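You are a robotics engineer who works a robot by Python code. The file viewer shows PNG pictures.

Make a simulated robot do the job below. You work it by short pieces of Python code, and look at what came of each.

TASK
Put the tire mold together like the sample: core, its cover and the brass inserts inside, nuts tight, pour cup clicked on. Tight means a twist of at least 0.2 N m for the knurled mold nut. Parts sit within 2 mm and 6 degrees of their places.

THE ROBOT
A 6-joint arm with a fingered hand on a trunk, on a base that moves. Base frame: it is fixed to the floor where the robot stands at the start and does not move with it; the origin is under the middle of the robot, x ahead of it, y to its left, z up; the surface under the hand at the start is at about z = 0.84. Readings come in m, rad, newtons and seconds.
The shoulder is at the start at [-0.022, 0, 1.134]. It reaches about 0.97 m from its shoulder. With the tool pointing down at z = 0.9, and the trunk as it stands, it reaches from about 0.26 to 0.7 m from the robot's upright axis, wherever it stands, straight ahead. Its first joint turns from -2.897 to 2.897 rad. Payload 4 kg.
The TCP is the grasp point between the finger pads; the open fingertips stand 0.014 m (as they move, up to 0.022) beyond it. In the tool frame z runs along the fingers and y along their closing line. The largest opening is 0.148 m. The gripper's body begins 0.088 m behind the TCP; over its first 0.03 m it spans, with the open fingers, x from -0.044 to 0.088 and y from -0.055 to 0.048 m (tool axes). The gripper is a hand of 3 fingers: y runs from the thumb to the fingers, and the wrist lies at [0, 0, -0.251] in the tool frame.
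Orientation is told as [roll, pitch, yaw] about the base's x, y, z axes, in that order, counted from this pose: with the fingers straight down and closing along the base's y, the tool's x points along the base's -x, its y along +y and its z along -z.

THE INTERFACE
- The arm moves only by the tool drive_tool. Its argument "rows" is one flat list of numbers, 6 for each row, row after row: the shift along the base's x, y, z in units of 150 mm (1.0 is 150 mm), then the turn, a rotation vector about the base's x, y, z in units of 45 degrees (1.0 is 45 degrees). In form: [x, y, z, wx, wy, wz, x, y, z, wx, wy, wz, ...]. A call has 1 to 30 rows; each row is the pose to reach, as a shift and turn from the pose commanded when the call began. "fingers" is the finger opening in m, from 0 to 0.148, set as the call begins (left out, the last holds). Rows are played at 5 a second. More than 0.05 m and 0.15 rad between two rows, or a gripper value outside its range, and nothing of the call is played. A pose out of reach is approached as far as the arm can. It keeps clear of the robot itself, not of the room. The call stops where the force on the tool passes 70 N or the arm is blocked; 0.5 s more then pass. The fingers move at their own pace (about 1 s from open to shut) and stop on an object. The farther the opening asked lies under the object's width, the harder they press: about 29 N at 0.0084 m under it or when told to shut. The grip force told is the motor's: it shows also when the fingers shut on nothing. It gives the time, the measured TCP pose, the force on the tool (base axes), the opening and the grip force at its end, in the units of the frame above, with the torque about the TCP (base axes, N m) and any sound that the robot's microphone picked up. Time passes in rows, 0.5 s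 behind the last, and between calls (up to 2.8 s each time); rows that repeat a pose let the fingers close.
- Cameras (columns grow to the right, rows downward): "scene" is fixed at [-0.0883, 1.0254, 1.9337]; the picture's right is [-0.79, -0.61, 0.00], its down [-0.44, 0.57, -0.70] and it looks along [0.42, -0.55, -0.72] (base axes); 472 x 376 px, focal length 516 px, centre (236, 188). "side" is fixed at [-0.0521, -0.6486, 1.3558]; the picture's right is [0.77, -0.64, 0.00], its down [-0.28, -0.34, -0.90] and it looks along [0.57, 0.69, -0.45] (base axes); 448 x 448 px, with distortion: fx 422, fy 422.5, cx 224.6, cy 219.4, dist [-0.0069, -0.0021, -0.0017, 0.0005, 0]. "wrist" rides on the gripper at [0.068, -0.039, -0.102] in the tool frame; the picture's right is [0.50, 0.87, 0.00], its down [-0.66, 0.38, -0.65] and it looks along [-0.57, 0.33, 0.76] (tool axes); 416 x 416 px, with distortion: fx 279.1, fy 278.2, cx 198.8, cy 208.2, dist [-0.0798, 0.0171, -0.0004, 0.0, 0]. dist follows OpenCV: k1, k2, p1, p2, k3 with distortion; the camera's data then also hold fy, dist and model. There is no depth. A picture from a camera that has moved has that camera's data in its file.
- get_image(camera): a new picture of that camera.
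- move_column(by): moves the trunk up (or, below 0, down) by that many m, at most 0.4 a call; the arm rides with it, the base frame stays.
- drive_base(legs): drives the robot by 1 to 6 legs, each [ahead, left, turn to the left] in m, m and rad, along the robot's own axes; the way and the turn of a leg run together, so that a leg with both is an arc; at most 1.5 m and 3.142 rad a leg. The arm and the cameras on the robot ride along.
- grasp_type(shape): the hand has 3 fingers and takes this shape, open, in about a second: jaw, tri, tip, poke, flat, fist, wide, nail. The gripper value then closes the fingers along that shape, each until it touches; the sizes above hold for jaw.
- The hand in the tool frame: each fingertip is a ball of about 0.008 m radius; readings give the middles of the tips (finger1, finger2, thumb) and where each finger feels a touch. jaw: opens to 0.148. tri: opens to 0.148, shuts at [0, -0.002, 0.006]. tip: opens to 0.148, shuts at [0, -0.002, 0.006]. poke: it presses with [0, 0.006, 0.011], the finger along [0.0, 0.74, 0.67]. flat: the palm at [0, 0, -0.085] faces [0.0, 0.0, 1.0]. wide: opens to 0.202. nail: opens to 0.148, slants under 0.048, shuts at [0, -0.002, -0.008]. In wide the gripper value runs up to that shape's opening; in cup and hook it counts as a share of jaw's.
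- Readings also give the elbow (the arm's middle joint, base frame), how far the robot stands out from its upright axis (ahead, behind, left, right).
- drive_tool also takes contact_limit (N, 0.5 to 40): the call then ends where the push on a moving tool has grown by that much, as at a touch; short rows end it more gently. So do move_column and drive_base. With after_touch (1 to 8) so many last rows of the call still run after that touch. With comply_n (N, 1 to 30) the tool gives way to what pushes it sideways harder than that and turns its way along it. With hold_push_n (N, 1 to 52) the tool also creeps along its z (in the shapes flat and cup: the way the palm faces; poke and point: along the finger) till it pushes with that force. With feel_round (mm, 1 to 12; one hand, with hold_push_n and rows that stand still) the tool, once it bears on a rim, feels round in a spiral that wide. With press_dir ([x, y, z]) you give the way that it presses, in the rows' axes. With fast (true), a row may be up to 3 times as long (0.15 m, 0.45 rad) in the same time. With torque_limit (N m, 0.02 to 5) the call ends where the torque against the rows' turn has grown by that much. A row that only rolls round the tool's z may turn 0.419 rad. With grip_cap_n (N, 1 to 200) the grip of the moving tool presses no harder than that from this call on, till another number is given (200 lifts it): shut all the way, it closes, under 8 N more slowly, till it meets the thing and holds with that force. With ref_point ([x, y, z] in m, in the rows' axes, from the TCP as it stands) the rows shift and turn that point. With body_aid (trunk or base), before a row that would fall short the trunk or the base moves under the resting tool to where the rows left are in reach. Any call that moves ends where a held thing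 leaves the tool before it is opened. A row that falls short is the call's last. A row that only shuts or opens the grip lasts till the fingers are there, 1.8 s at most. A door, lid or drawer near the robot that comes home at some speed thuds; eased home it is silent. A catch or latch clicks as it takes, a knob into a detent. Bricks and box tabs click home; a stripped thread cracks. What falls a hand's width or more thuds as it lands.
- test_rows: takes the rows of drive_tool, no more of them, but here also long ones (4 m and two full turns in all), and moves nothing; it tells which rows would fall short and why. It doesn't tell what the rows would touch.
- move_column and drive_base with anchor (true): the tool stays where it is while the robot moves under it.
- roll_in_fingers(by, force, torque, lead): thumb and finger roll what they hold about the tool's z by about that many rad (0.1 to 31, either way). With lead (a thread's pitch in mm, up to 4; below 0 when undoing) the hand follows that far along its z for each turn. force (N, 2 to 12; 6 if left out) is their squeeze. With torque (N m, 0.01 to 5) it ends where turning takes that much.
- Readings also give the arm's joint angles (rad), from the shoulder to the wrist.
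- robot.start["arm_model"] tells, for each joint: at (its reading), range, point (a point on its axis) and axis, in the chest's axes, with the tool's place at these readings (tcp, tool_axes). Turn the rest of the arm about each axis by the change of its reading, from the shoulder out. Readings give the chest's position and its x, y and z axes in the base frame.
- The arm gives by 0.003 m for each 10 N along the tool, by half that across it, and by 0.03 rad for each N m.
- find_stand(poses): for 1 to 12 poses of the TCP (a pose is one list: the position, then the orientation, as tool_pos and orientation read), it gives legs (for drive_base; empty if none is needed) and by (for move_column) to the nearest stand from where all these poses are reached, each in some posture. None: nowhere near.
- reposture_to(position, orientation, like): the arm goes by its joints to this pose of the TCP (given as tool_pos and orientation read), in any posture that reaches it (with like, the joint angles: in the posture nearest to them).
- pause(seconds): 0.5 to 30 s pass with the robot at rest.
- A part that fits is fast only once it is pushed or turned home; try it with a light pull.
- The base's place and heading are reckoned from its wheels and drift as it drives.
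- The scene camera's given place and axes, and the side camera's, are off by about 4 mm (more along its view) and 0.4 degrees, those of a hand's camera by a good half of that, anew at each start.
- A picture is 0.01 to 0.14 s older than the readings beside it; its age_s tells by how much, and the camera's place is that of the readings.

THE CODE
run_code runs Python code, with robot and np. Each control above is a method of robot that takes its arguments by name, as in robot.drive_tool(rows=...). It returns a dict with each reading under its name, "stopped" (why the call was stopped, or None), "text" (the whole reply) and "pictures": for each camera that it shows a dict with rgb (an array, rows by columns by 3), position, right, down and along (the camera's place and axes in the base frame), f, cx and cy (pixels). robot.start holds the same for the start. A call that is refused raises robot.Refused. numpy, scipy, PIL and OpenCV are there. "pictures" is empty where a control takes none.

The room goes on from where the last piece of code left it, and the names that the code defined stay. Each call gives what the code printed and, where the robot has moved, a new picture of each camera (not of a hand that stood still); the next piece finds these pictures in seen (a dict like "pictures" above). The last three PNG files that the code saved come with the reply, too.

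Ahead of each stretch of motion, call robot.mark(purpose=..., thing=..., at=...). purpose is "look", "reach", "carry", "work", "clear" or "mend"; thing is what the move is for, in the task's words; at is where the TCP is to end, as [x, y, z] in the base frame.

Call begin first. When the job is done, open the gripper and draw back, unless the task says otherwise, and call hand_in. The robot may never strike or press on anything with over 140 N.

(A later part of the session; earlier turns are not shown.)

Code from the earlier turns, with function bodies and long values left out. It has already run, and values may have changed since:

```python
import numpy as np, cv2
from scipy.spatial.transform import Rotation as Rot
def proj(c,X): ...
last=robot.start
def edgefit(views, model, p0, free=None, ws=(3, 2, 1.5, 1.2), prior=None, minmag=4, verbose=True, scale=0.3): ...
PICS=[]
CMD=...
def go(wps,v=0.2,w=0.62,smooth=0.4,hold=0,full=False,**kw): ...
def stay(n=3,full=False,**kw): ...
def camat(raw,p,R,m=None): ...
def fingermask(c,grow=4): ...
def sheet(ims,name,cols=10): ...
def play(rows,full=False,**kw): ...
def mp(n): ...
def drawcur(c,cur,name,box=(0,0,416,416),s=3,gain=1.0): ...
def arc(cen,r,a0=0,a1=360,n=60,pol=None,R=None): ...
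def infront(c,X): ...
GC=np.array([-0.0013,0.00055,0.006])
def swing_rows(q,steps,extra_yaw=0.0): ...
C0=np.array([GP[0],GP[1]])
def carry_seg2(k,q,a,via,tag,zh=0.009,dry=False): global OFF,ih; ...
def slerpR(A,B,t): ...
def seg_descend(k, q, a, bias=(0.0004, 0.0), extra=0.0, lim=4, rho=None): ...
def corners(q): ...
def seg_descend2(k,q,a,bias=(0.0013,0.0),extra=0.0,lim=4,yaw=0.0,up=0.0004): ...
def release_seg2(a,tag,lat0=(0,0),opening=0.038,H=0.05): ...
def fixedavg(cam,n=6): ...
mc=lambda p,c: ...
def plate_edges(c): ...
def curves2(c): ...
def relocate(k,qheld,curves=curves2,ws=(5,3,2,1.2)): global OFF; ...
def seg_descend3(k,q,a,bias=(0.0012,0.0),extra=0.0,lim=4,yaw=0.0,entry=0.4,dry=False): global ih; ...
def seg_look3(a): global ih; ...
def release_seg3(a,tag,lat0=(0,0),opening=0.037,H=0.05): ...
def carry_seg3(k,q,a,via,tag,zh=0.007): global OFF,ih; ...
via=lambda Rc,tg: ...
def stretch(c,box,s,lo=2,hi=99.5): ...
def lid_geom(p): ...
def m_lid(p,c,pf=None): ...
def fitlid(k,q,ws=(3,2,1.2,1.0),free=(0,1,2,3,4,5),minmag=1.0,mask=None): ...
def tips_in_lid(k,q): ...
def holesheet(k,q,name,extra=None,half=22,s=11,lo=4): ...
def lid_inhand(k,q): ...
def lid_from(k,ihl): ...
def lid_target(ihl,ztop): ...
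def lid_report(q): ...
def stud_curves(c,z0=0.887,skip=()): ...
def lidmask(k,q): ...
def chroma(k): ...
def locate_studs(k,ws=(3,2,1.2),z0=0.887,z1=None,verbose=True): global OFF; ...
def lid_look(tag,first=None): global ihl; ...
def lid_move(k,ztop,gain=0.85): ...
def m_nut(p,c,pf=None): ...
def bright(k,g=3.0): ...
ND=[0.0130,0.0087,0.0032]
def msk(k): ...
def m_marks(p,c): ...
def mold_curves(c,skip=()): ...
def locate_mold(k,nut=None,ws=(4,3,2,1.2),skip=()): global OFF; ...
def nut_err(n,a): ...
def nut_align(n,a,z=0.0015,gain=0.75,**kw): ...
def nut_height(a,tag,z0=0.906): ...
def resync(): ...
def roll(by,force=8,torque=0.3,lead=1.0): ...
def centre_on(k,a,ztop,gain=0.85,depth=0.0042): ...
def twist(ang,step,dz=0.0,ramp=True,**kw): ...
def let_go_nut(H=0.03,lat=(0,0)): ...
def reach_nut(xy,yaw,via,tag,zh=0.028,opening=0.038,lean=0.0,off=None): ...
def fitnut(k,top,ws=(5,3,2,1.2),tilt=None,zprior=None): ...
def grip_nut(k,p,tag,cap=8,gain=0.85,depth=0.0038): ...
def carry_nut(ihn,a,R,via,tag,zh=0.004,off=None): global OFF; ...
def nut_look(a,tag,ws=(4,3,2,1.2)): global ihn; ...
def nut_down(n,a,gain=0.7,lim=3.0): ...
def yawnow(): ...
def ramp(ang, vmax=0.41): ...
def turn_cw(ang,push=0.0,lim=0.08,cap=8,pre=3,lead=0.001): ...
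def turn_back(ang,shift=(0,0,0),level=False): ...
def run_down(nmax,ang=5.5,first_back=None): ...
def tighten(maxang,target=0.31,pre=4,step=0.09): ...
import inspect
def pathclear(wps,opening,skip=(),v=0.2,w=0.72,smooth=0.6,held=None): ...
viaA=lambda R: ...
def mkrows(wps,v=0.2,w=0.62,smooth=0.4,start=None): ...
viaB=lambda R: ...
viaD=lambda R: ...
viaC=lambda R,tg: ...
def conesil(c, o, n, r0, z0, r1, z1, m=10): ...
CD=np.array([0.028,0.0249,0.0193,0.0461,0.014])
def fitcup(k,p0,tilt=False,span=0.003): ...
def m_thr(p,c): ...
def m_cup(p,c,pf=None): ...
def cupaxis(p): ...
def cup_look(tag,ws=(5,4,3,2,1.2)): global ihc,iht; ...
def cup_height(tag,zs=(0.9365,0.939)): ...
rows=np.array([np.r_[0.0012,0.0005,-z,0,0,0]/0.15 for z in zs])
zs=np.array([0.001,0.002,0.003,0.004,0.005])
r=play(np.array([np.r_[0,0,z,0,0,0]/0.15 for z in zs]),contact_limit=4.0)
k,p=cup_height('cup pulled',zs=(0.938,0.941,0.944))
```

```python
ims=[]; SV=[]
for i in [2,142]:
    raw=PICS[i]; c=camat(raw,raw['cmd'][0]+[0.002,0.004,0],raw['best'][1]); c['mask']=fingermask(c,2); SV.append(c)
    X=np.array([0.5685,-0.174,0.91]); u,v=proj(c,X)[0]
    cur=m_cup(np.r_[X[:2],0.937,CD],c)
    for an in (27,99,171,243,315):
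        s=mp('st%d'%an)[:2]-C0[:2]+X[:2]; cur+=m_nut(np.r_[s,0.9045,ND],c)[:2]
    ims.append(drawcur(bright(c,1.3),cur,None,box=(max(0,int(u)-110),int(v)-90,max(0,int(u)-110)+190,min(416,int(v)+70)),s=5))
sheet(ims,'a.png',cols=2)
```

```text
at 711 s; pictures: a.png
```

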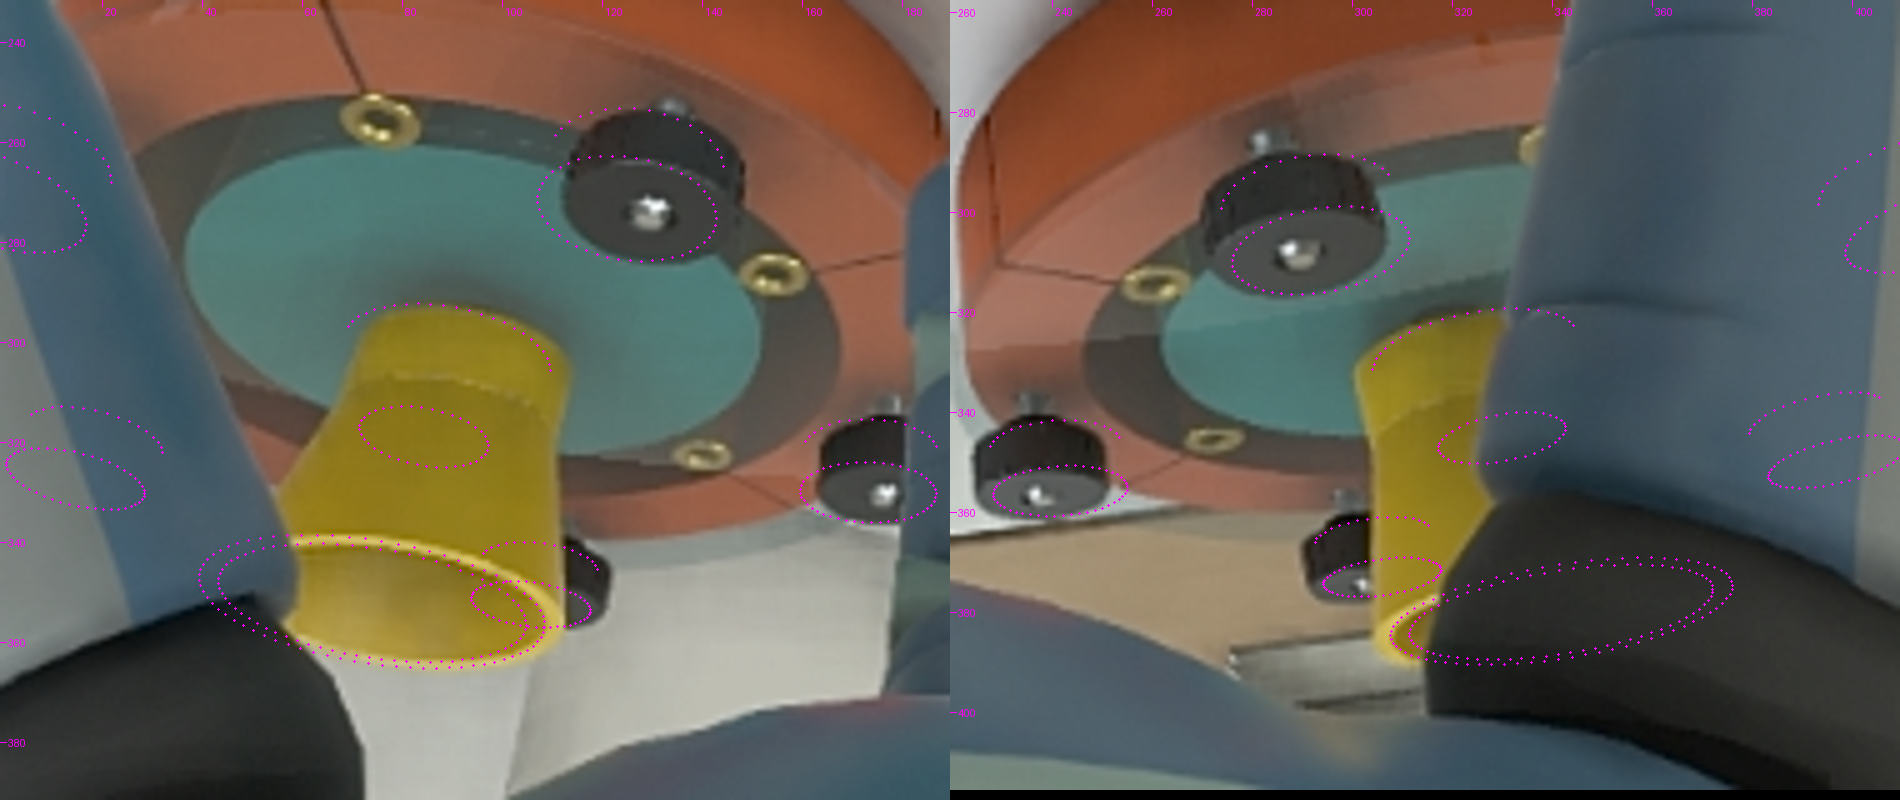

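```python
def m_samp(p,c,pf=None):
    x,y,dz,ro,zc=p[:5]; pf=p if pf is None else pf; out=[]
    for an in (99,171,243):
        f=lambda q:np.r_[np.array(q[:2])+(Rot.from_rotvec([0,0,q[3]/0.083]).as_matrix()[:2,:2]@(mp('st%d'%an)[:2]-C0[:2])),0.9045+q[2],ND]
        out+=m_nut(f(p),c,f(pf))[:2]
    out.append(arc((x,y,0.8829+dz),0.0551,n=90))
    for an in (63,135,207):
        s=np.array([x,y])+0.063*np.array([np.cos(np.deg2rad(an)+ro/0.083),np.sin(np.deg2rad(an)+ro/0.083)]); out.append(arc((s[0],s[1],0.8842+dz),0.0059,n=18))
    out+=m_cup(np.r_[x,y,zc+dz,CD],c,np.r_[pf[0],pf[1],pf[4]+pf[2],CD])[:3]
    return out
ims=[]
for c in SV:
    p=np.array([0.5645,-0.1735,0,0,0.937])
    p,_=edgefit([c],m_samp,p,free=[0,1,2],ws=(4,3,2),verbose=False); p,_=edgefit([c],m_samp,p,ws=(2,1.2,1.0),minmag=3)
    u,v=proj(c,np.r_[p[:2],0.91])[0]; ims.append(drawcur(bright(c,1.3),m_samp(p,c),None,box=(max(0,int(u)-110),int(v)-90,max(0,int(u)-110)+190,min(416,int(v)+70)),s=5))
sheet(ims,'a.png',cols=2)
```

```text
fit [ 0.5685 -0.1707 -0.0007 -0.0002  0.937 ] n 296 med 0.202 sd mm [0.22 0.06 0.15 0.08 0.08]
fit [ 0.5658 -0.1707  0.0011  0.0001  0.937 ] n 214 med 0.217 sd mm [0.1  0.33 0.15 0.08 0.09]
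at 711 s; pictures: a.png
```

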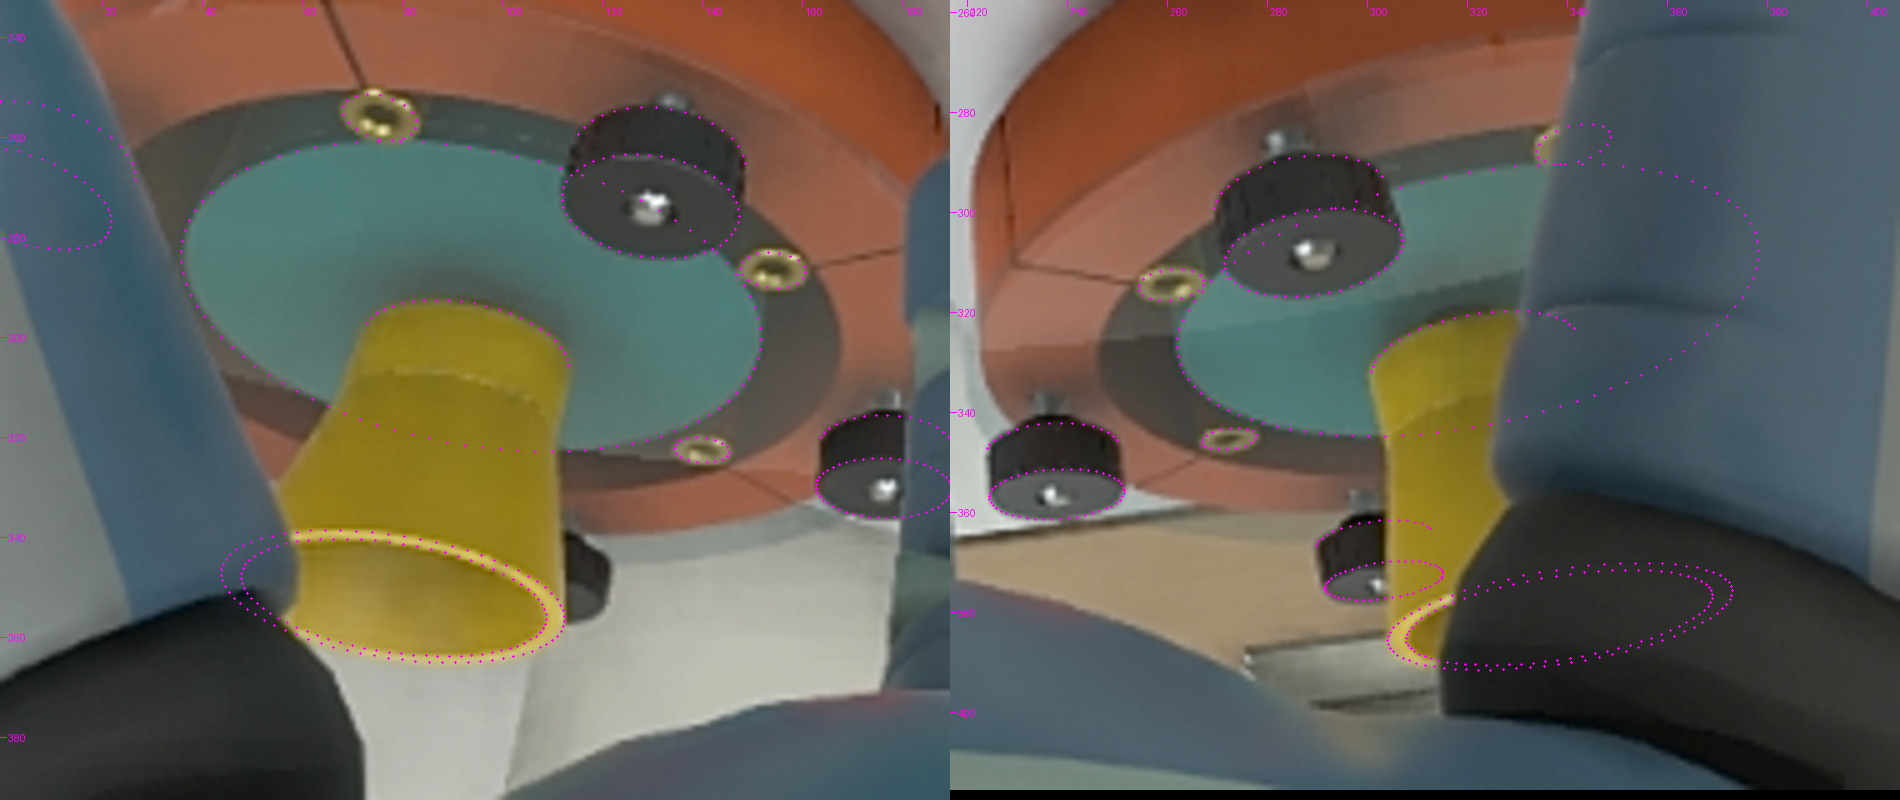

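```python
kL=k; pL=cup_height('cup pulled 2',zs=(0.943,))[1]
bot=pL[:3]-pL[6]*cupaxis(pL); ihc=kL['tR'].T@(bot-kL['tp']); iht=kL['tR'].T@(pL[:3]-kL['tp']); OFF=kL['tp']-CMD[0]
robot.mark(purpose='mend',thing='pour cup',at=list(CMD[0]+[0,0,0.013]))
go([(CMD[0]+[0,0,0.013],None,0.03)],smooth=0.4)
k,p,e=cup_look('cup clear',ws=(4,3,2,1.2))
```

```text
locate [-0.34 -1.62  0.12 -0.11 -0.5  -0.51] n 340
   score 136 [0.4978 0.2123 0.9429]
   tool [0.4978 0.2132 0.9347] cup top [0.4979 0.2126 0.9433] tilt [ 0.55 -0.25] score 163
t 712.6 stop: None | pos [0.4949, 0.2095, 0.9477] ori [  -0.06    0.06 -147.59] F [1.2, -0.1, -0.1] T [0.0, -0.02, 0.02] gap 0.0441 grip 7.6
    touch : [[0.0215, 0.0122, 0.0033], [-0.0216, 0.0109, 0.005], [0.0, -0.0234, 0.0038]]
    joints allow a turn about the tool's z of : [1.571, -4.363]
   cmd [0.4947 0.2096 0.9475] [   0.    0. -147.] best-cmd mm [-0.3 -0.2 -0.6]
locate [ 0.42  1.37 -0.48  0.05 -0.93  3.01] n 327
   score 146 [0.498  0.2139 0.9569]
   tool [0.4982 0.2145 0.9472] OFF [ 3.5  4.9 -0.3] 
   cup top [0.498 0.214 0.957] tilt [ 0.09 -0.35] bottom-collar [0.5 1.5 6.1] in tool [-0.2  0.5 36.3]
at 713 s; pictures: scene, wrist, side, a.png, b.png
```

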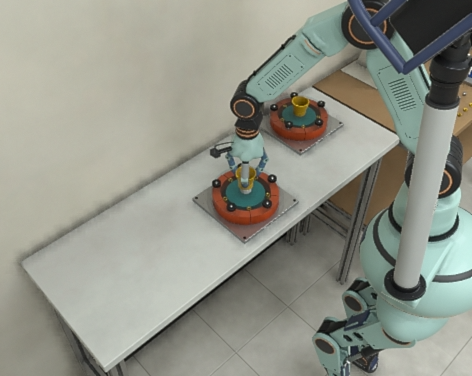

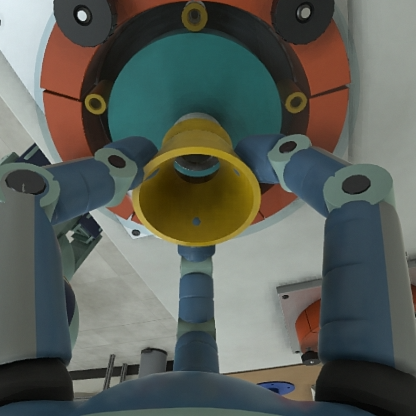

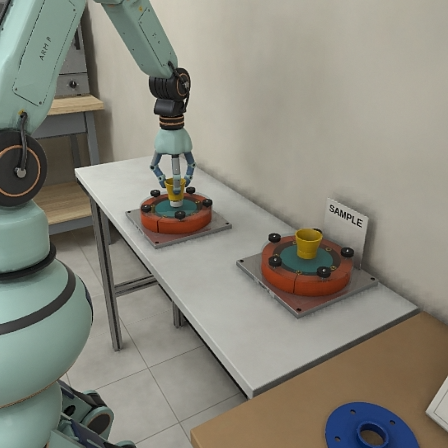

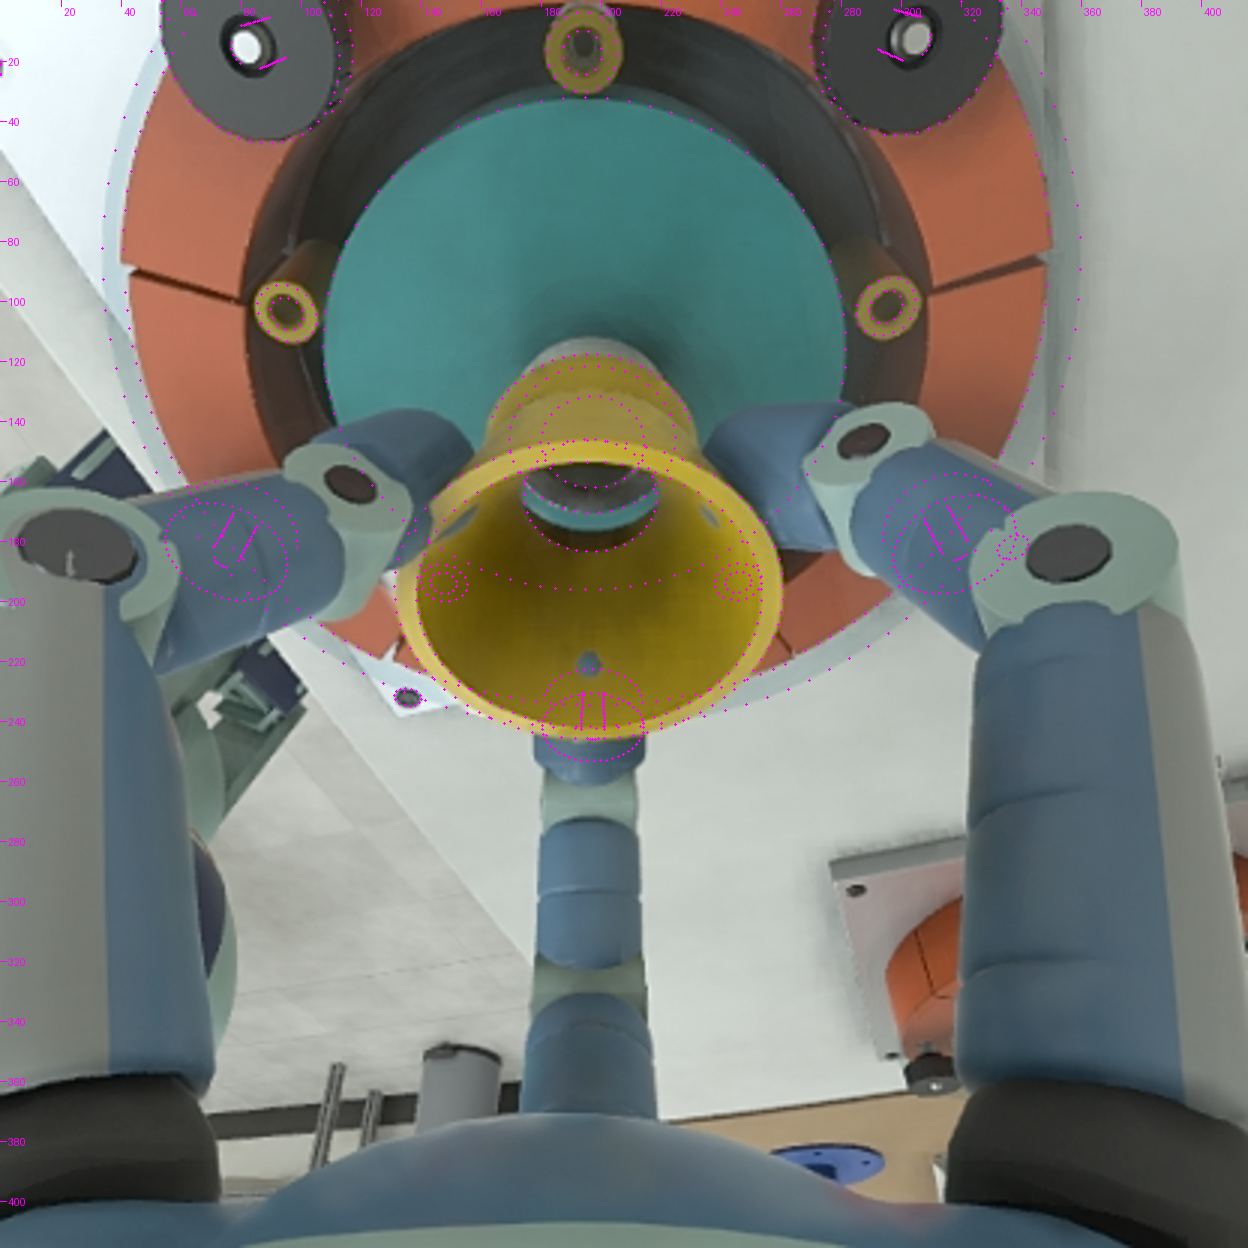

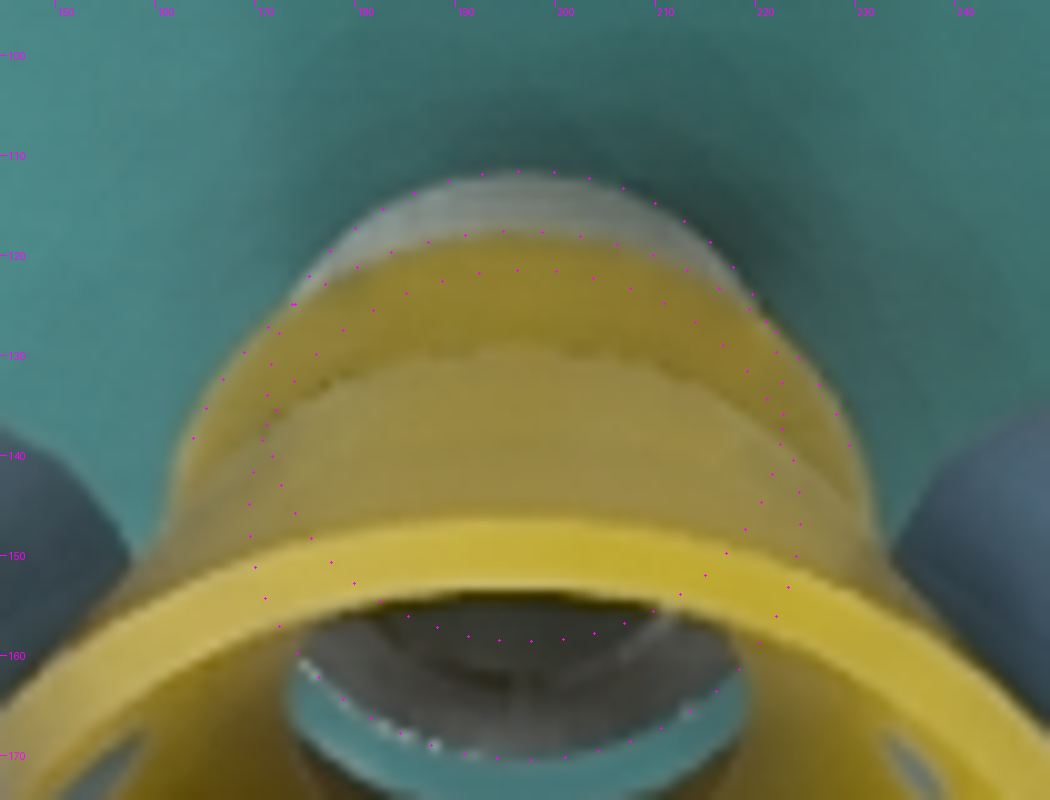

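```python
zs=np.array([0.002,0.0045,0.007,0.010,0.013,0.0155,0.0175,0.019])
rows=np.array([np.r_[-0.65*e[:2],-z,0,0,0]/0.15 for z in zs]); r=play(rows,contact_limit=4); print(last['fingertips'])
k,p=cup_height('cup reseated',zs=(0.939,0.942,0.951))
```

```text
t 714.5 stop: None | pos [0.4929, 0.2097, 0.9283] ori [  -0.06   -0.06 -147.59] F [-0.1, 0.5, 0.3] T [-0.01, 0.02, -0.01] gap 0.0434 grip 8.0
    touch : [[0.0212, 0.0115, 0.0038], [-0.0199, 0.012, 0.0036], [0.0003, -0.0239, 0.004]]
    joints allow a turn about the tool's z of : [1.571, -4.363]
   cmd [0.4944 0.2087 0.9285] [   0.    0. -147.] best-cmd mm [-0.9  0.8 -0.5]
[[0.0237, 0.0128, 0.0054], [-0.0221, 0.0128, 0.0052], [-0.0002, -0.0272, 0.0061]]
locate [-0.29  0.44  0.7  -0.31 -0.38 -1.07] n 352
   score 136 [0.4974 0.2136 0.939 ]
   score 136 [0.4974 0.2136 0.939 ]
   score 41 [0.4994 0.2133 0.9507]
   tool [0.4976 0.214  0.9287] cup top [0.4975 0.2137 0.9392] tilt [ 0.17 -0.47] score 158
at 715 s; pictures: scene, wrist, side, a.png
```

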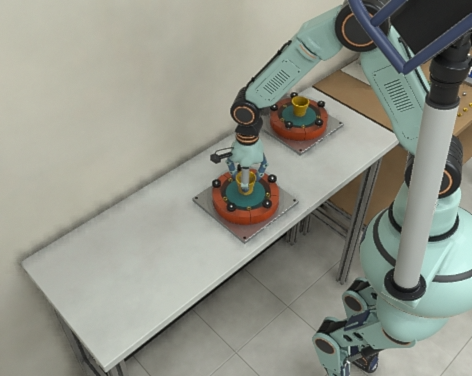

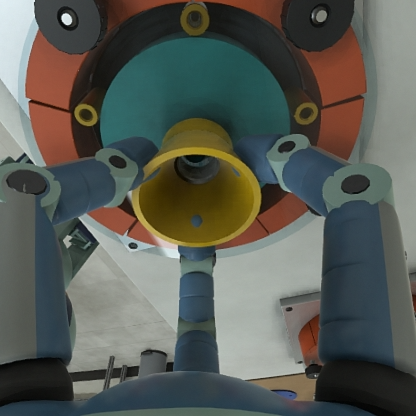

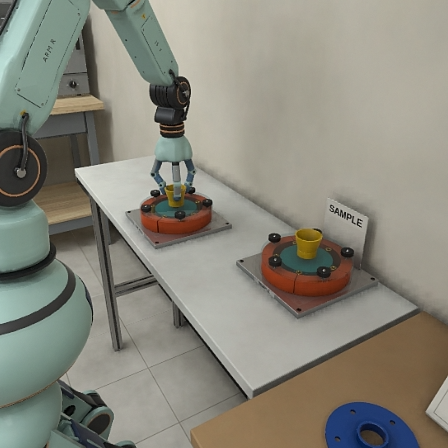

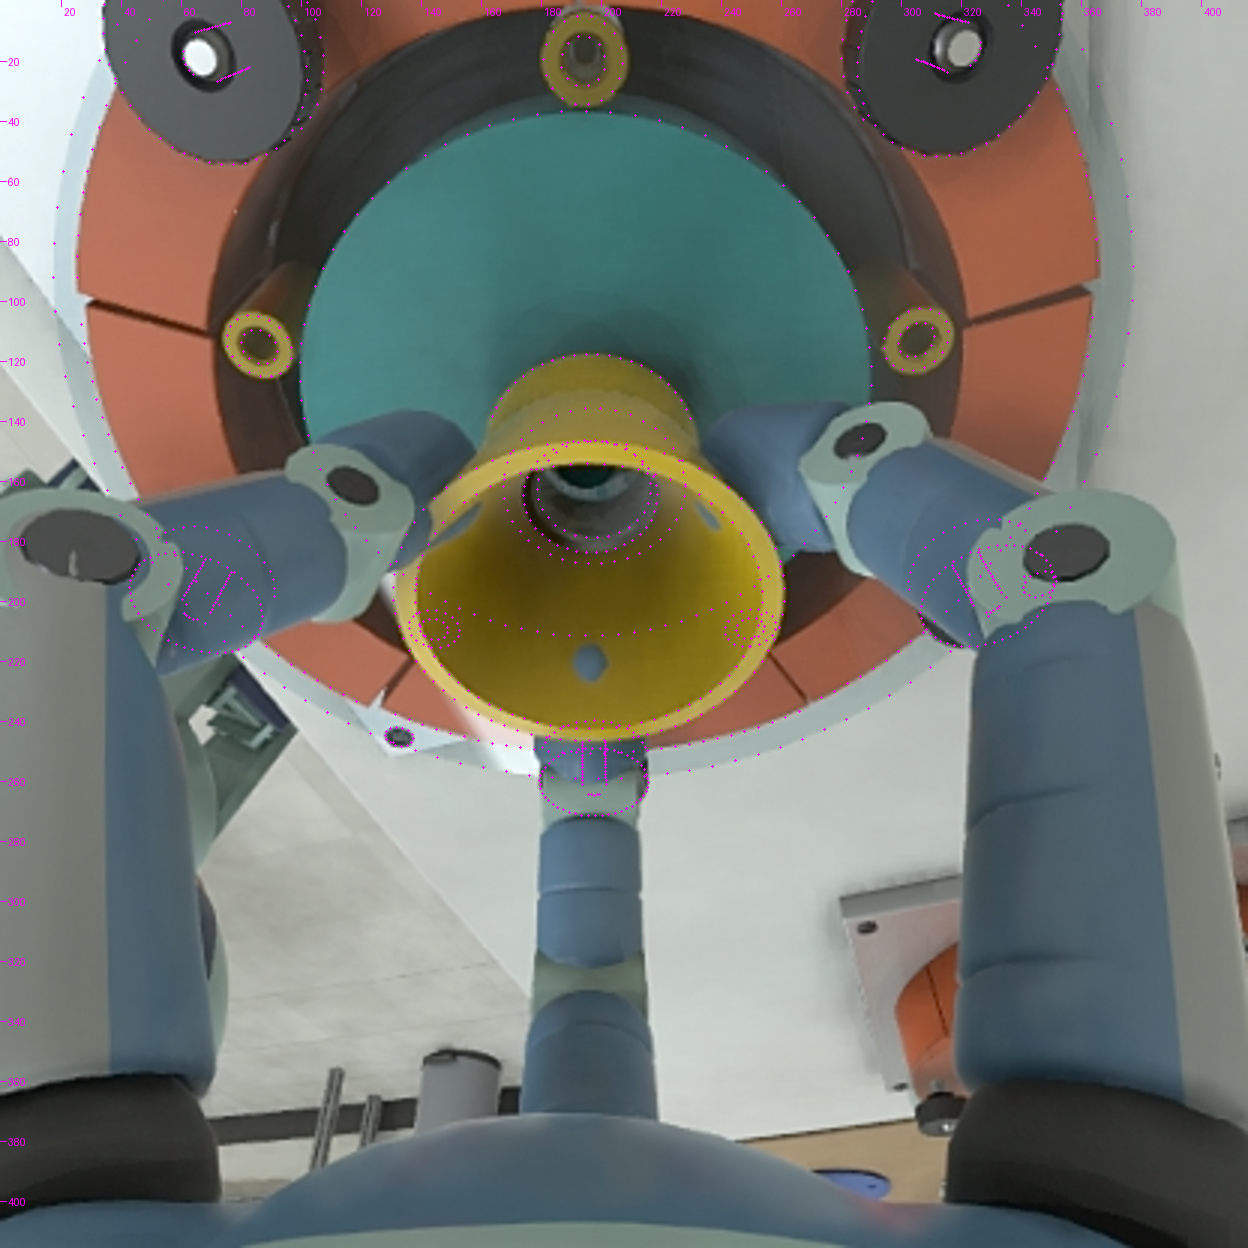

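```python
z0=CMD[0][2]; robot.mark(purpose='work',thing='pour cup',at=[CMD[0][0],CMD[0][1],0.949])
zs=np.array([z0,z0+0.001,z0+0.008,0.948,0.957,0.960])-z0
r=play(np.array([np.r_[0,0,z,0,0,0]/0.15 for z in zs]),fingers=0.070)
k,p=cup_height('cup free 2',zs=(0.939,)); d=p[:3]-(k['tp']+k['tR']@GC); print(np.round(d*1000,1))
lat=np.clip(d[:2]*0.6,-0.001,0.001)
zs=np.array([0.0003,0.001,0.003,0.0055,0.008,0.010,0.012,0.014,0.016,0.018,0.020])
r=play(np.array([np.r_[lat,-z,0,0,0]/0.15 for z in zs]),fingers=0.038,grip_cap_n=200,contact_limit=30); print(r['fingertips'])
k,p=cup_height('cup top pressed 2',zs=(0.9365,0.939))
```

```text
t 716.9 stop: None | pos [0.4956, 0.2072, 0.9602] ori [  -0.06    0.06 -147.59] F [0.5, 0.5, 0.1] T [-0.01, 0.02, 0.01] gap 0.0693 grip 0.0
    joints allow a turn about the tool's z of : [1.571, -4.363]
   cmd [0.4944 0.2087 0.96  ] [   0.    0. -147.] best-cmd mm [ 1.1 -1.5 -0. ]
locate [ 1.56 -1.55  0.61 -0.07 -0.21 -0.6 ] n 391
   score 165 [0.4975 0.2134 0.9391]
   tool [0.4994 0.212  0.9606] cup top [0.4976 0.2135 0.9394] tilt [ 0.39 -0.29] score 173
[ -1.    2.7 -15.2]
t 719.6 stop: None | pos [0.4951, 0.208, 0.9514] ori [   0.34    0.11 -147.59] F [-2.0, -1.6, 27.2] T [-0.29, 0.05, -0.01] gap 0.0388 grip 0.0
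    touch : [[0.023, 0.0072, 0.0141], [-0.0211, 0.0099, 0.0132], [0.0003, -0.0264, 0.0136]]
    joints allow a turn about the tool's z of : [1.571, -4.363]
    heard : snap
   cmd [0.4938 0.2097 0.94  ] [   0.    0. -147.] best-cmd mm [ 0.7 -0.8 11.3]
[[0.0223, 0.0124, 0.0049], [-0.0221, 0.0136, 0.0046], [-0.0005, -0.0267, 0.0059]]
locate [ 0.68 -1.25 -1.12 -0.24 -0.76 -0.99] n 344
   score 92 [0.4978 0.2132 0.938 ]
   score 91 [0.4978 0.2132 0.938 ]
   tool [0.4979 0.2133 0.9502] cup top [0.4979 0.2133 0.9383] tilt [ 0.44 -0.24] score 115
at 720 s; pictures: scene, wrist, side, a.png
```

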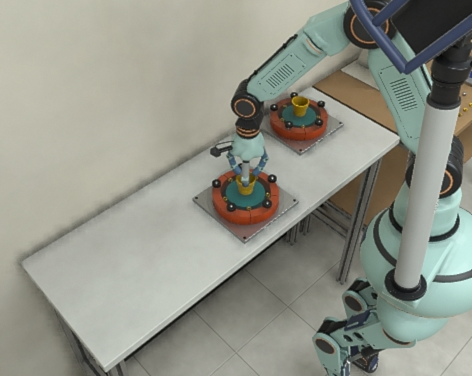

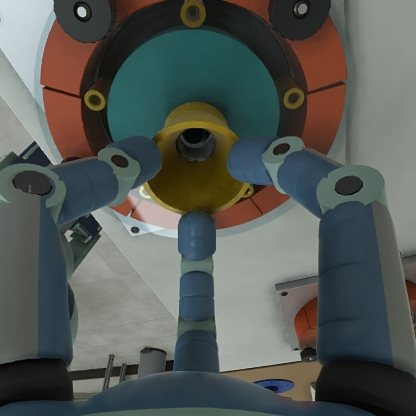

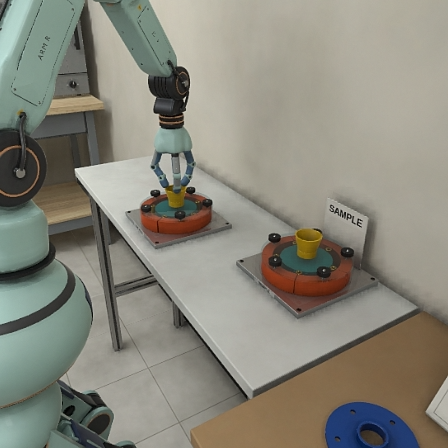

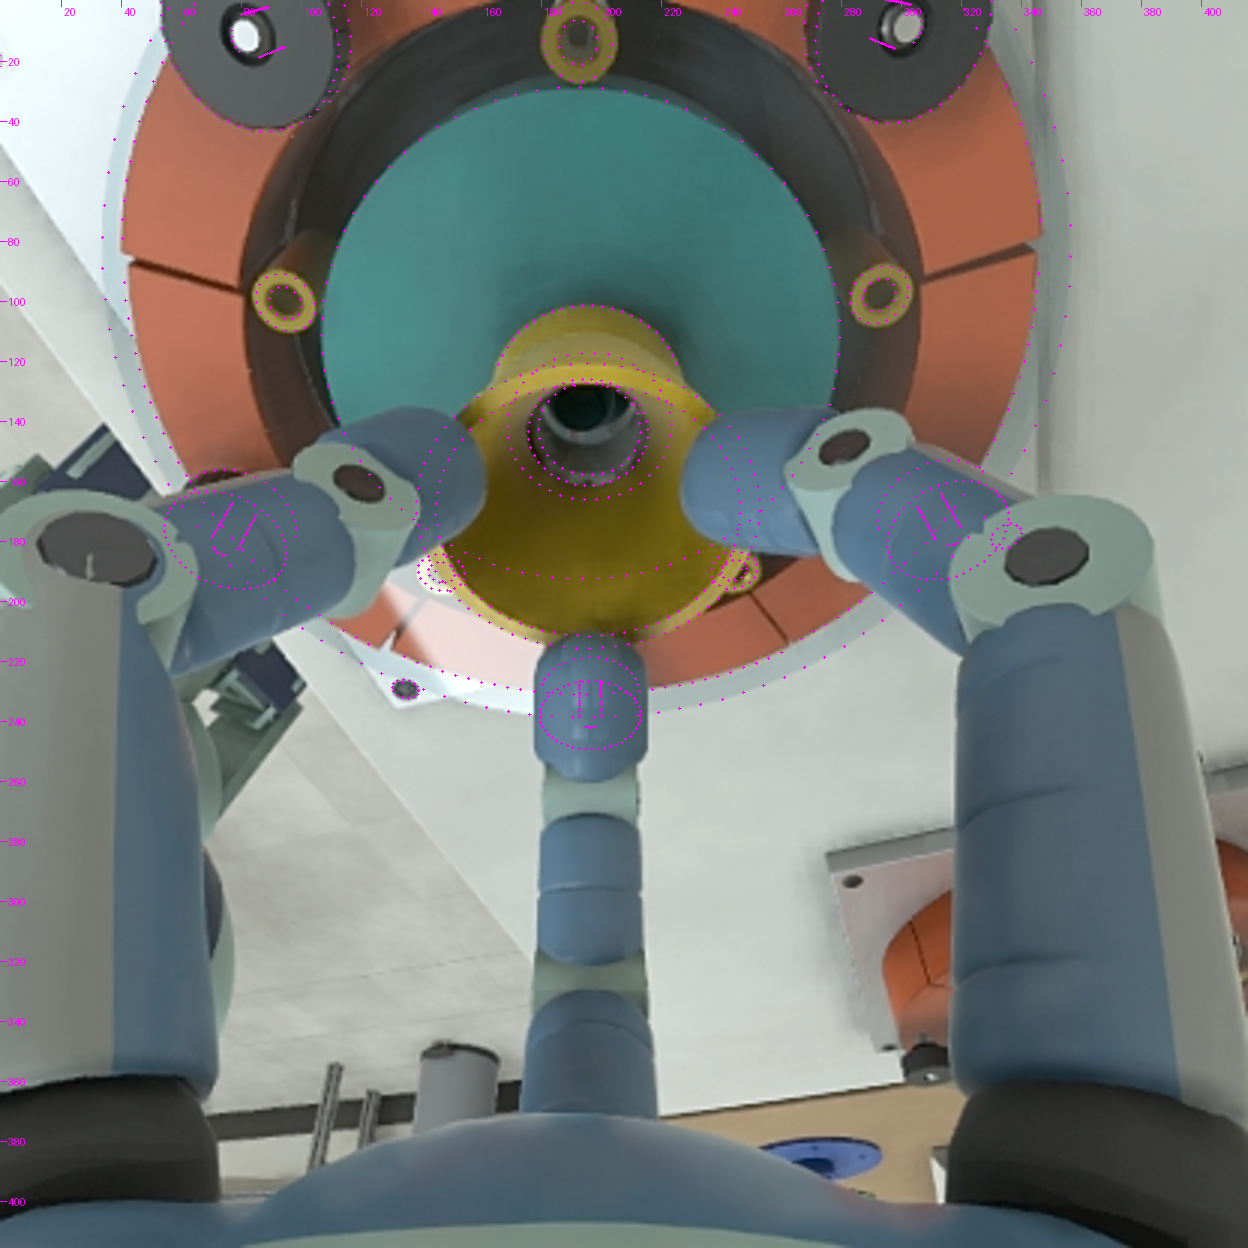

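```python
zs=np.array([0.0015,0.003,0.0045,0.0058,0.0058,0.0058])
r=play(np.array([np.r_[0,0,-z,0,0,0]/0.15 for z in zs]),contact_limit=18); print(r['fingertips'])
k,p=cup_height('cup top pressed 3',zs=(0.9365,0.939))
```

```text
t 721.3 stop: None | pos [0.4922, 0.2081, 0.9505] ori [   0.69   -0.06 -147.65] F [-1.8, -1.6, 40.5] T [-0.47, 0.16, 0.09] gap 0.0379 grip 0.0
    mean force : [-1.29, -2.41, 39.55]
    touch : [[0.0247, 0.0072, 0.0138], [-0.0219, 0.0087, 0.0142], [-0.0004, -0.0268, 0.014]]
    joints allow a turn about the tool's z of : [1.571, -4.363]
   cmd [0.4938 0.2097 0.9342] [   0.    0. -147.] best-cmd mm [-0.1 -1.1 16.8]
[[0.0224, 0.0135, 0.0042], [-0.0207, 0.0134, 0.0055], [-0.0005, -0.0267, 0.0059]]
locate [ 0.05 -0.96 -0.33 -0.45 -0.26  0.2 ] n 343
   score 98 [0.4978 0.2132 0.9379]
   score 99 [0.4978 0.2132 0.9379]
   tool [0.4973 0.2136 0.9507] cup top [0.4978 0.2133 0.9383] tilt [ 0.53 -0.16] score 121
at 721 s; pictures: scene, wrist, side, a.png
```

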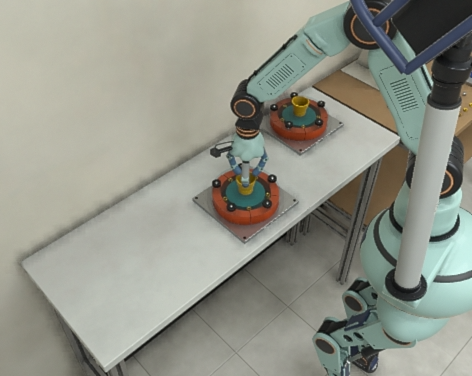

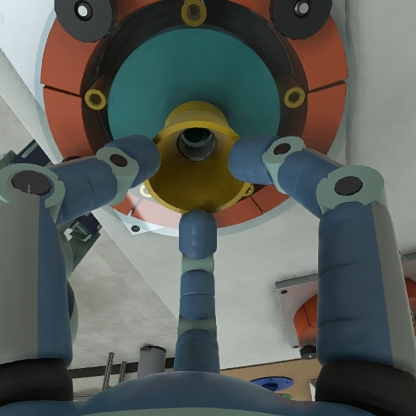

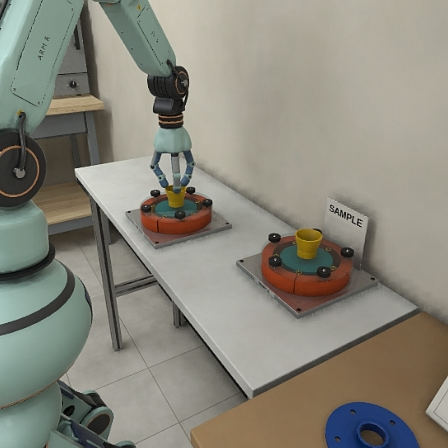

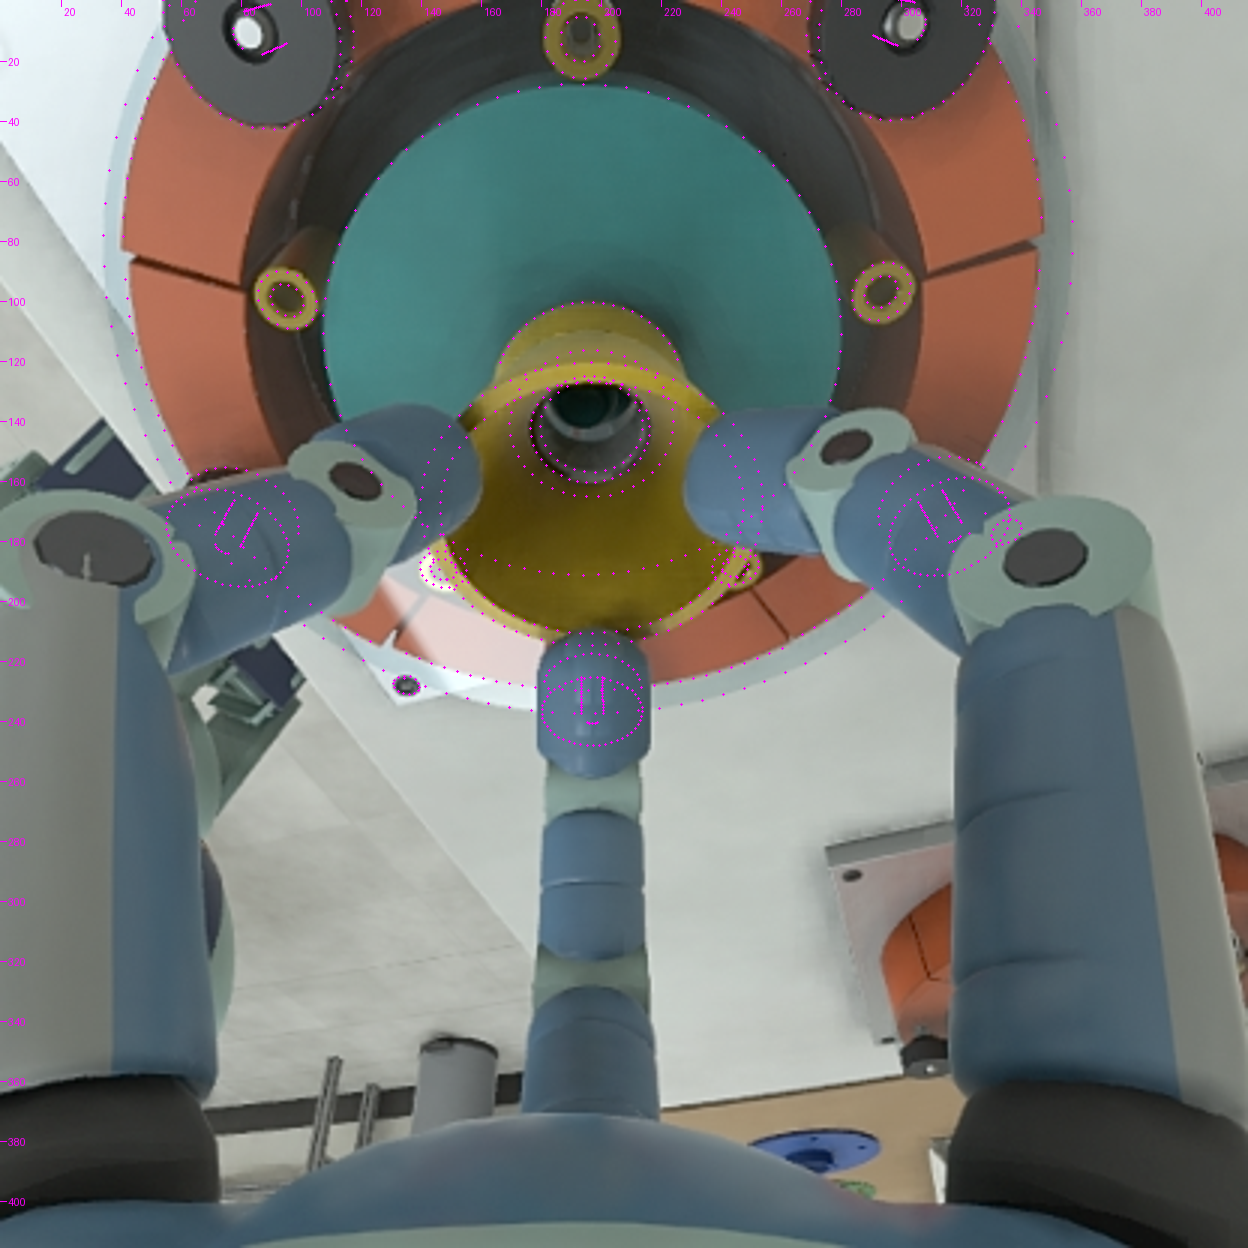

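```python
z0=CMD[0][2]
zs=np.array([0.941,0.948,0.954,0.9565])-z0; r=play(np.array([np.r_[0.0007*z/zs[-1],0,z,0,0,0]/0.15 for z in zs]))
zs=np.array([0.0,0.002,0.008,0.017,0.024,0.027]); r=play(np.array([np.r_[0,0,-z,0,0,0]/0.15 for z in zs]),fingers=0.070)
r=stay(4,fingers=0.035,grip_cap_n=8); print(r['fingertips'])
zs=np.array([0.0005,0.001,0.0015,0.0015,0.0015,0.0015]); r=play(np.array([np.r_[0,0,z,0,0,0]/0.15 for z in zs]),contact_limit=4.0); print(r['fingertips'])
k,p=cup_height('cup pulled b',zs=(0.938,0.941))
```

```text
t 722.6 stop: None | pos [0.4939, 0.2098, 0.9583] ori [  -0.06    0.   -147.65] F [0.3, -1.0, 0.4] T [0.02, -0.01, 0.01] gap 0.0389 grip 0.2
    joints allow a turn about the tool's z of : [1.571, -4.363]
   cmd [0.4945 0.2097 0.9565] [   0.    0. -147.] best-cmd mm [-0.6  0.3  1.6]
t 724.6 stop: None | pos [0.4955, 0.2104, 0.9306] ori [  -0.06   -0.11 -147.65] F [-0.3, 1.2, -0.4] T [0.01, 0.0, -0.02] gap 0.0703 grip 0.1
    joints allow a turn about the tool's z of : [1.571, -4.363]
   cmd [0.4945 0.2097 0.9295] [   0.    0. -147.] best-cmd mm [0.6 0.8 0.8]
t 726.2 stop: None | pos [0.4945, 0.2103, 0.9288] ori [  -0.06   -0.11 -147.65] F [-1.6, 0.0, 0.2] T [0.0, 0.02, 0.02] gap 0.047 grip 7.9
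    mean force : [-0.44, -0.35, 0.23]
    touch : [[0.0209, 0.0117, 0.0038], [-0.0215, 0.0121, 0.004], [0.0001, -0.024, 0.0037]]
    joints allow a turn about the tool's z of : [1.571, -4.363]
   cmd [0.4945 0.2097 0.9295] [   0.    0. -147.] best-cmd mm [-0.1  0.7 -0.3]
[[0.0259, 0.0153, 0.0052], [-0.026, 0.0153, 0.0051], [-0.0001, -0.0302, 0.0057]]
t 727.6 stop: None | pos [0.4944, 0.2109, 0.9323] ori [  -0.06    0.   -147.65] F [-0.9, 0.0, 0.8] T [0.01, -0.02, 0.01] gap 0.047 grip 8.0
    mean force : [-0.08, 0.26, -0.42]
    touch : [[0.0212, 0.0129, 0.0037], [-0.0219, 0.0123, 0.0041], [0.0004, -0.0245, 0.0037]]
    joints allow a turn about the tool's z of : [1.571, -4.363]
    heard : pop
   cmd [0.4945 0.2097 0.931 ] [   0.    0. -147.] best-cmd mm [-0.5  1.4  1.5]
[[0.0259, 0.0153, 0.0052], [-0.0261, 0.0141, 0.006], [-0.0001, -0.0302, 0.0057]]
locate [ 0.21  0.28  0.   -0.3  -0.19  0.23] n 348
   score 137 [0.4976 0.2131 0.9412]
   score 140 [0.4976 0.2131 0.9412]
   tool [0.4982 0.2149 0.9325] cup top [0.4977 0.2134 0.9416] tilt [ 0.52 -0.45] score 161
at 728 s; pictures: scene, wrist, side, a.png
```

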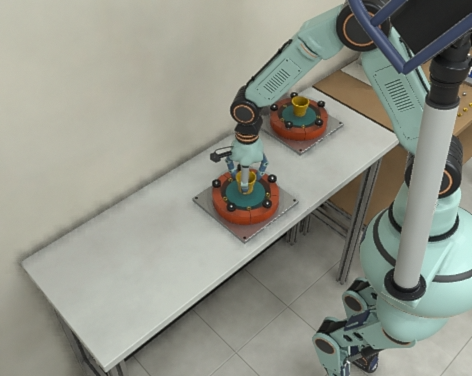

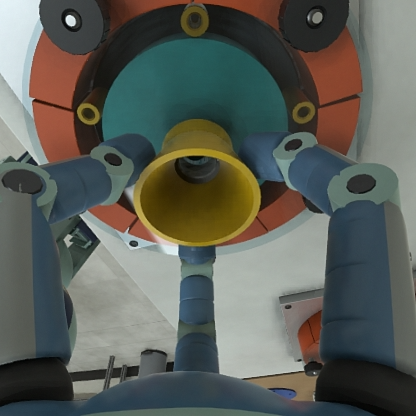

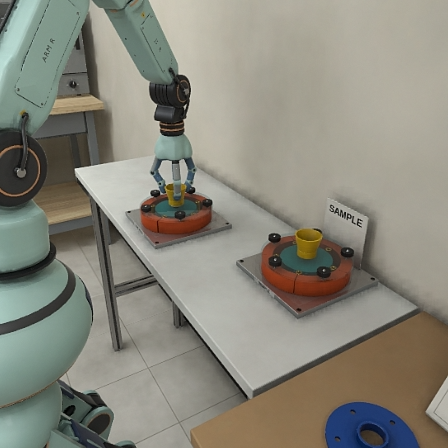

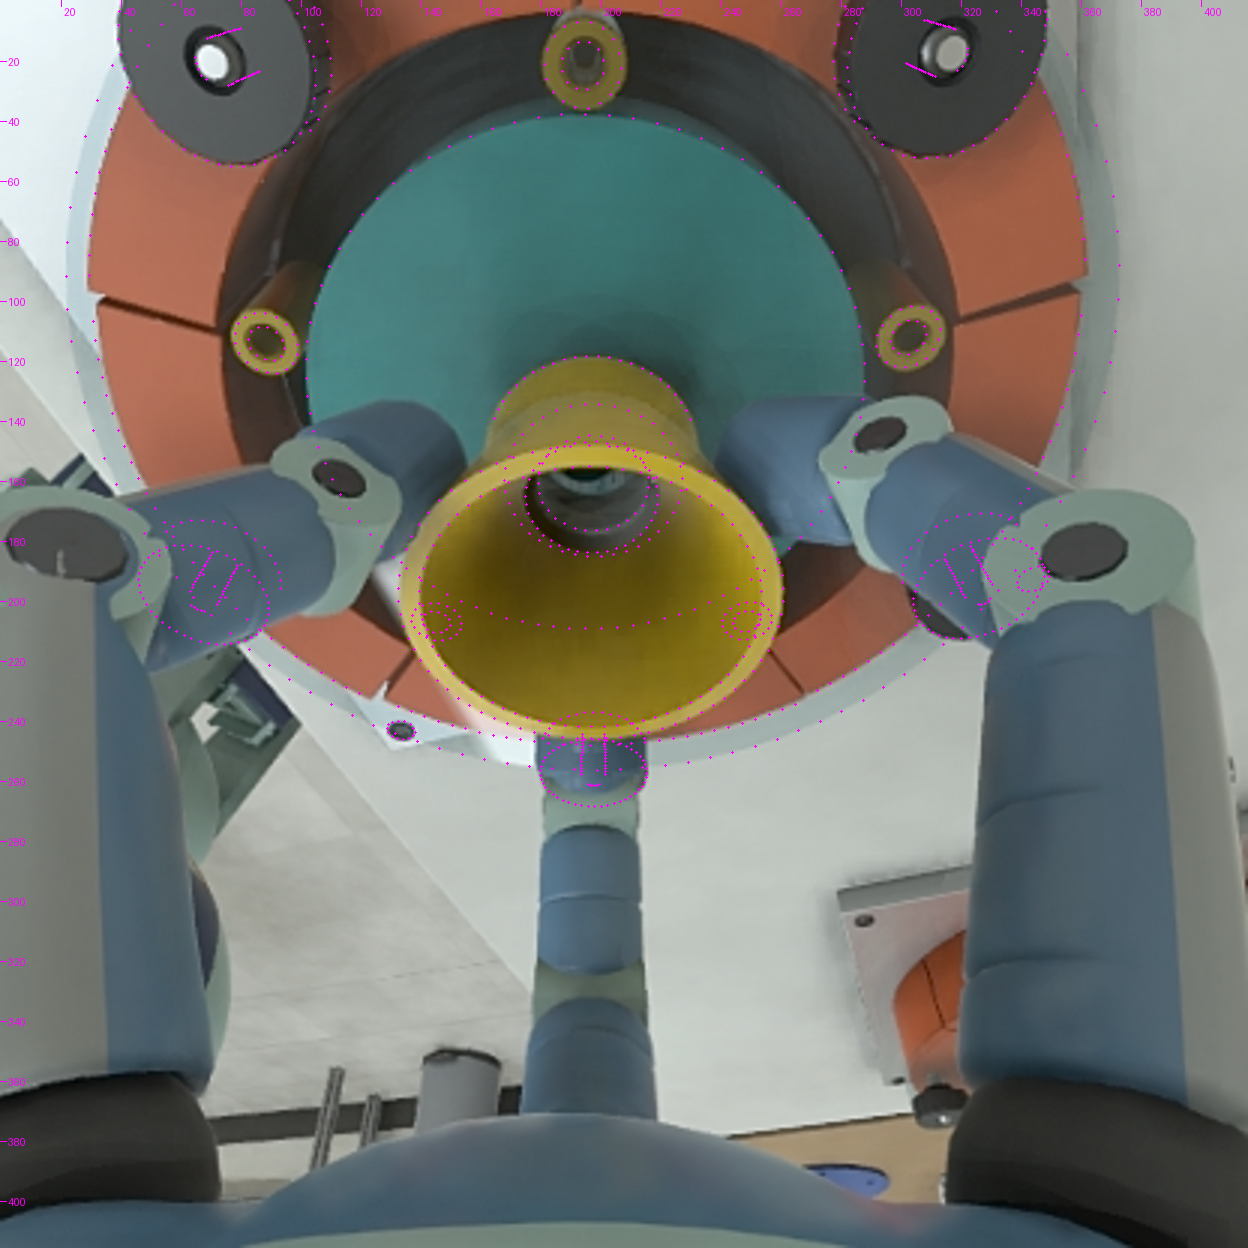

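```python
sd=fixedavg('side',24) if 'n' in inspect.signature(fixedavg).parameters else fixedavg('side')
def m_whole(p,c,pf=None):
    x,y,dz,zc=p[:4]; pf=p if pf is None else pf; out=[]
    for an in (27,99,171,243,315):
        f=lambda q:np.r_[np.array(q[:2])+(mp('st%d'%an)[:2]-C0[:2]),0.9045+q[2],ND]
        out+=m_nut(f(p),c,f(pf))[:2]
    out.append(arc((x,y,0.8829+dz),0.0551,n=90))
    out+=m_cup(np.r_[x,y,zc+dz,CD],c,np.r_[pf[0],pf[1],pf[3]+pf[2],CD])[:3]
    return out
ims=[]
hsv=cv2.cvtColor(sd['rgb'],cv2.COLOR_RGB2HSV).astype(int); hh=hsv[...,0]*2
mk=cv2.dilate((((hh>196)&(hh<235)&(hsv[...,1]>60))).astype(np.uint8),np.ones((3,3),np.uint8))==0
for p0 in ([0.4975,0.213,0,0.9412],[0.567,-0.171,0,0.937]):
    c=dict(sd,mask=mk); p,_=edgefit([c],m_whole,np.array(p0),free=[0,1,2],ws=(2,1.5),verbose=False); p,_=edgefit([c],m_whole,p,ws=(1.2,1.0,0.8),minmag=4)
    u,v=proj(c,np.r_[p[:2],0.91])[0]; ims.append(drawcur(c,m_whole(p,c),None,box=(int(u)-48,int(v)-35,int(u)+48,int(v)+35),s=9))
sheet(ims,'a.png',cols=2)
```

```text
fit [0.4926 0.2059 0.0037 0.9402] n 442 med 0.2 sd mm [0.78 1.23 0.65 0.18]
fit [ 0.5662 -0.1749  0.0012  0.9374] n 485 med 0.121 sd mm [0.5  0.39 0.38 0.11]
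at 728 s; pictures: a.png
```

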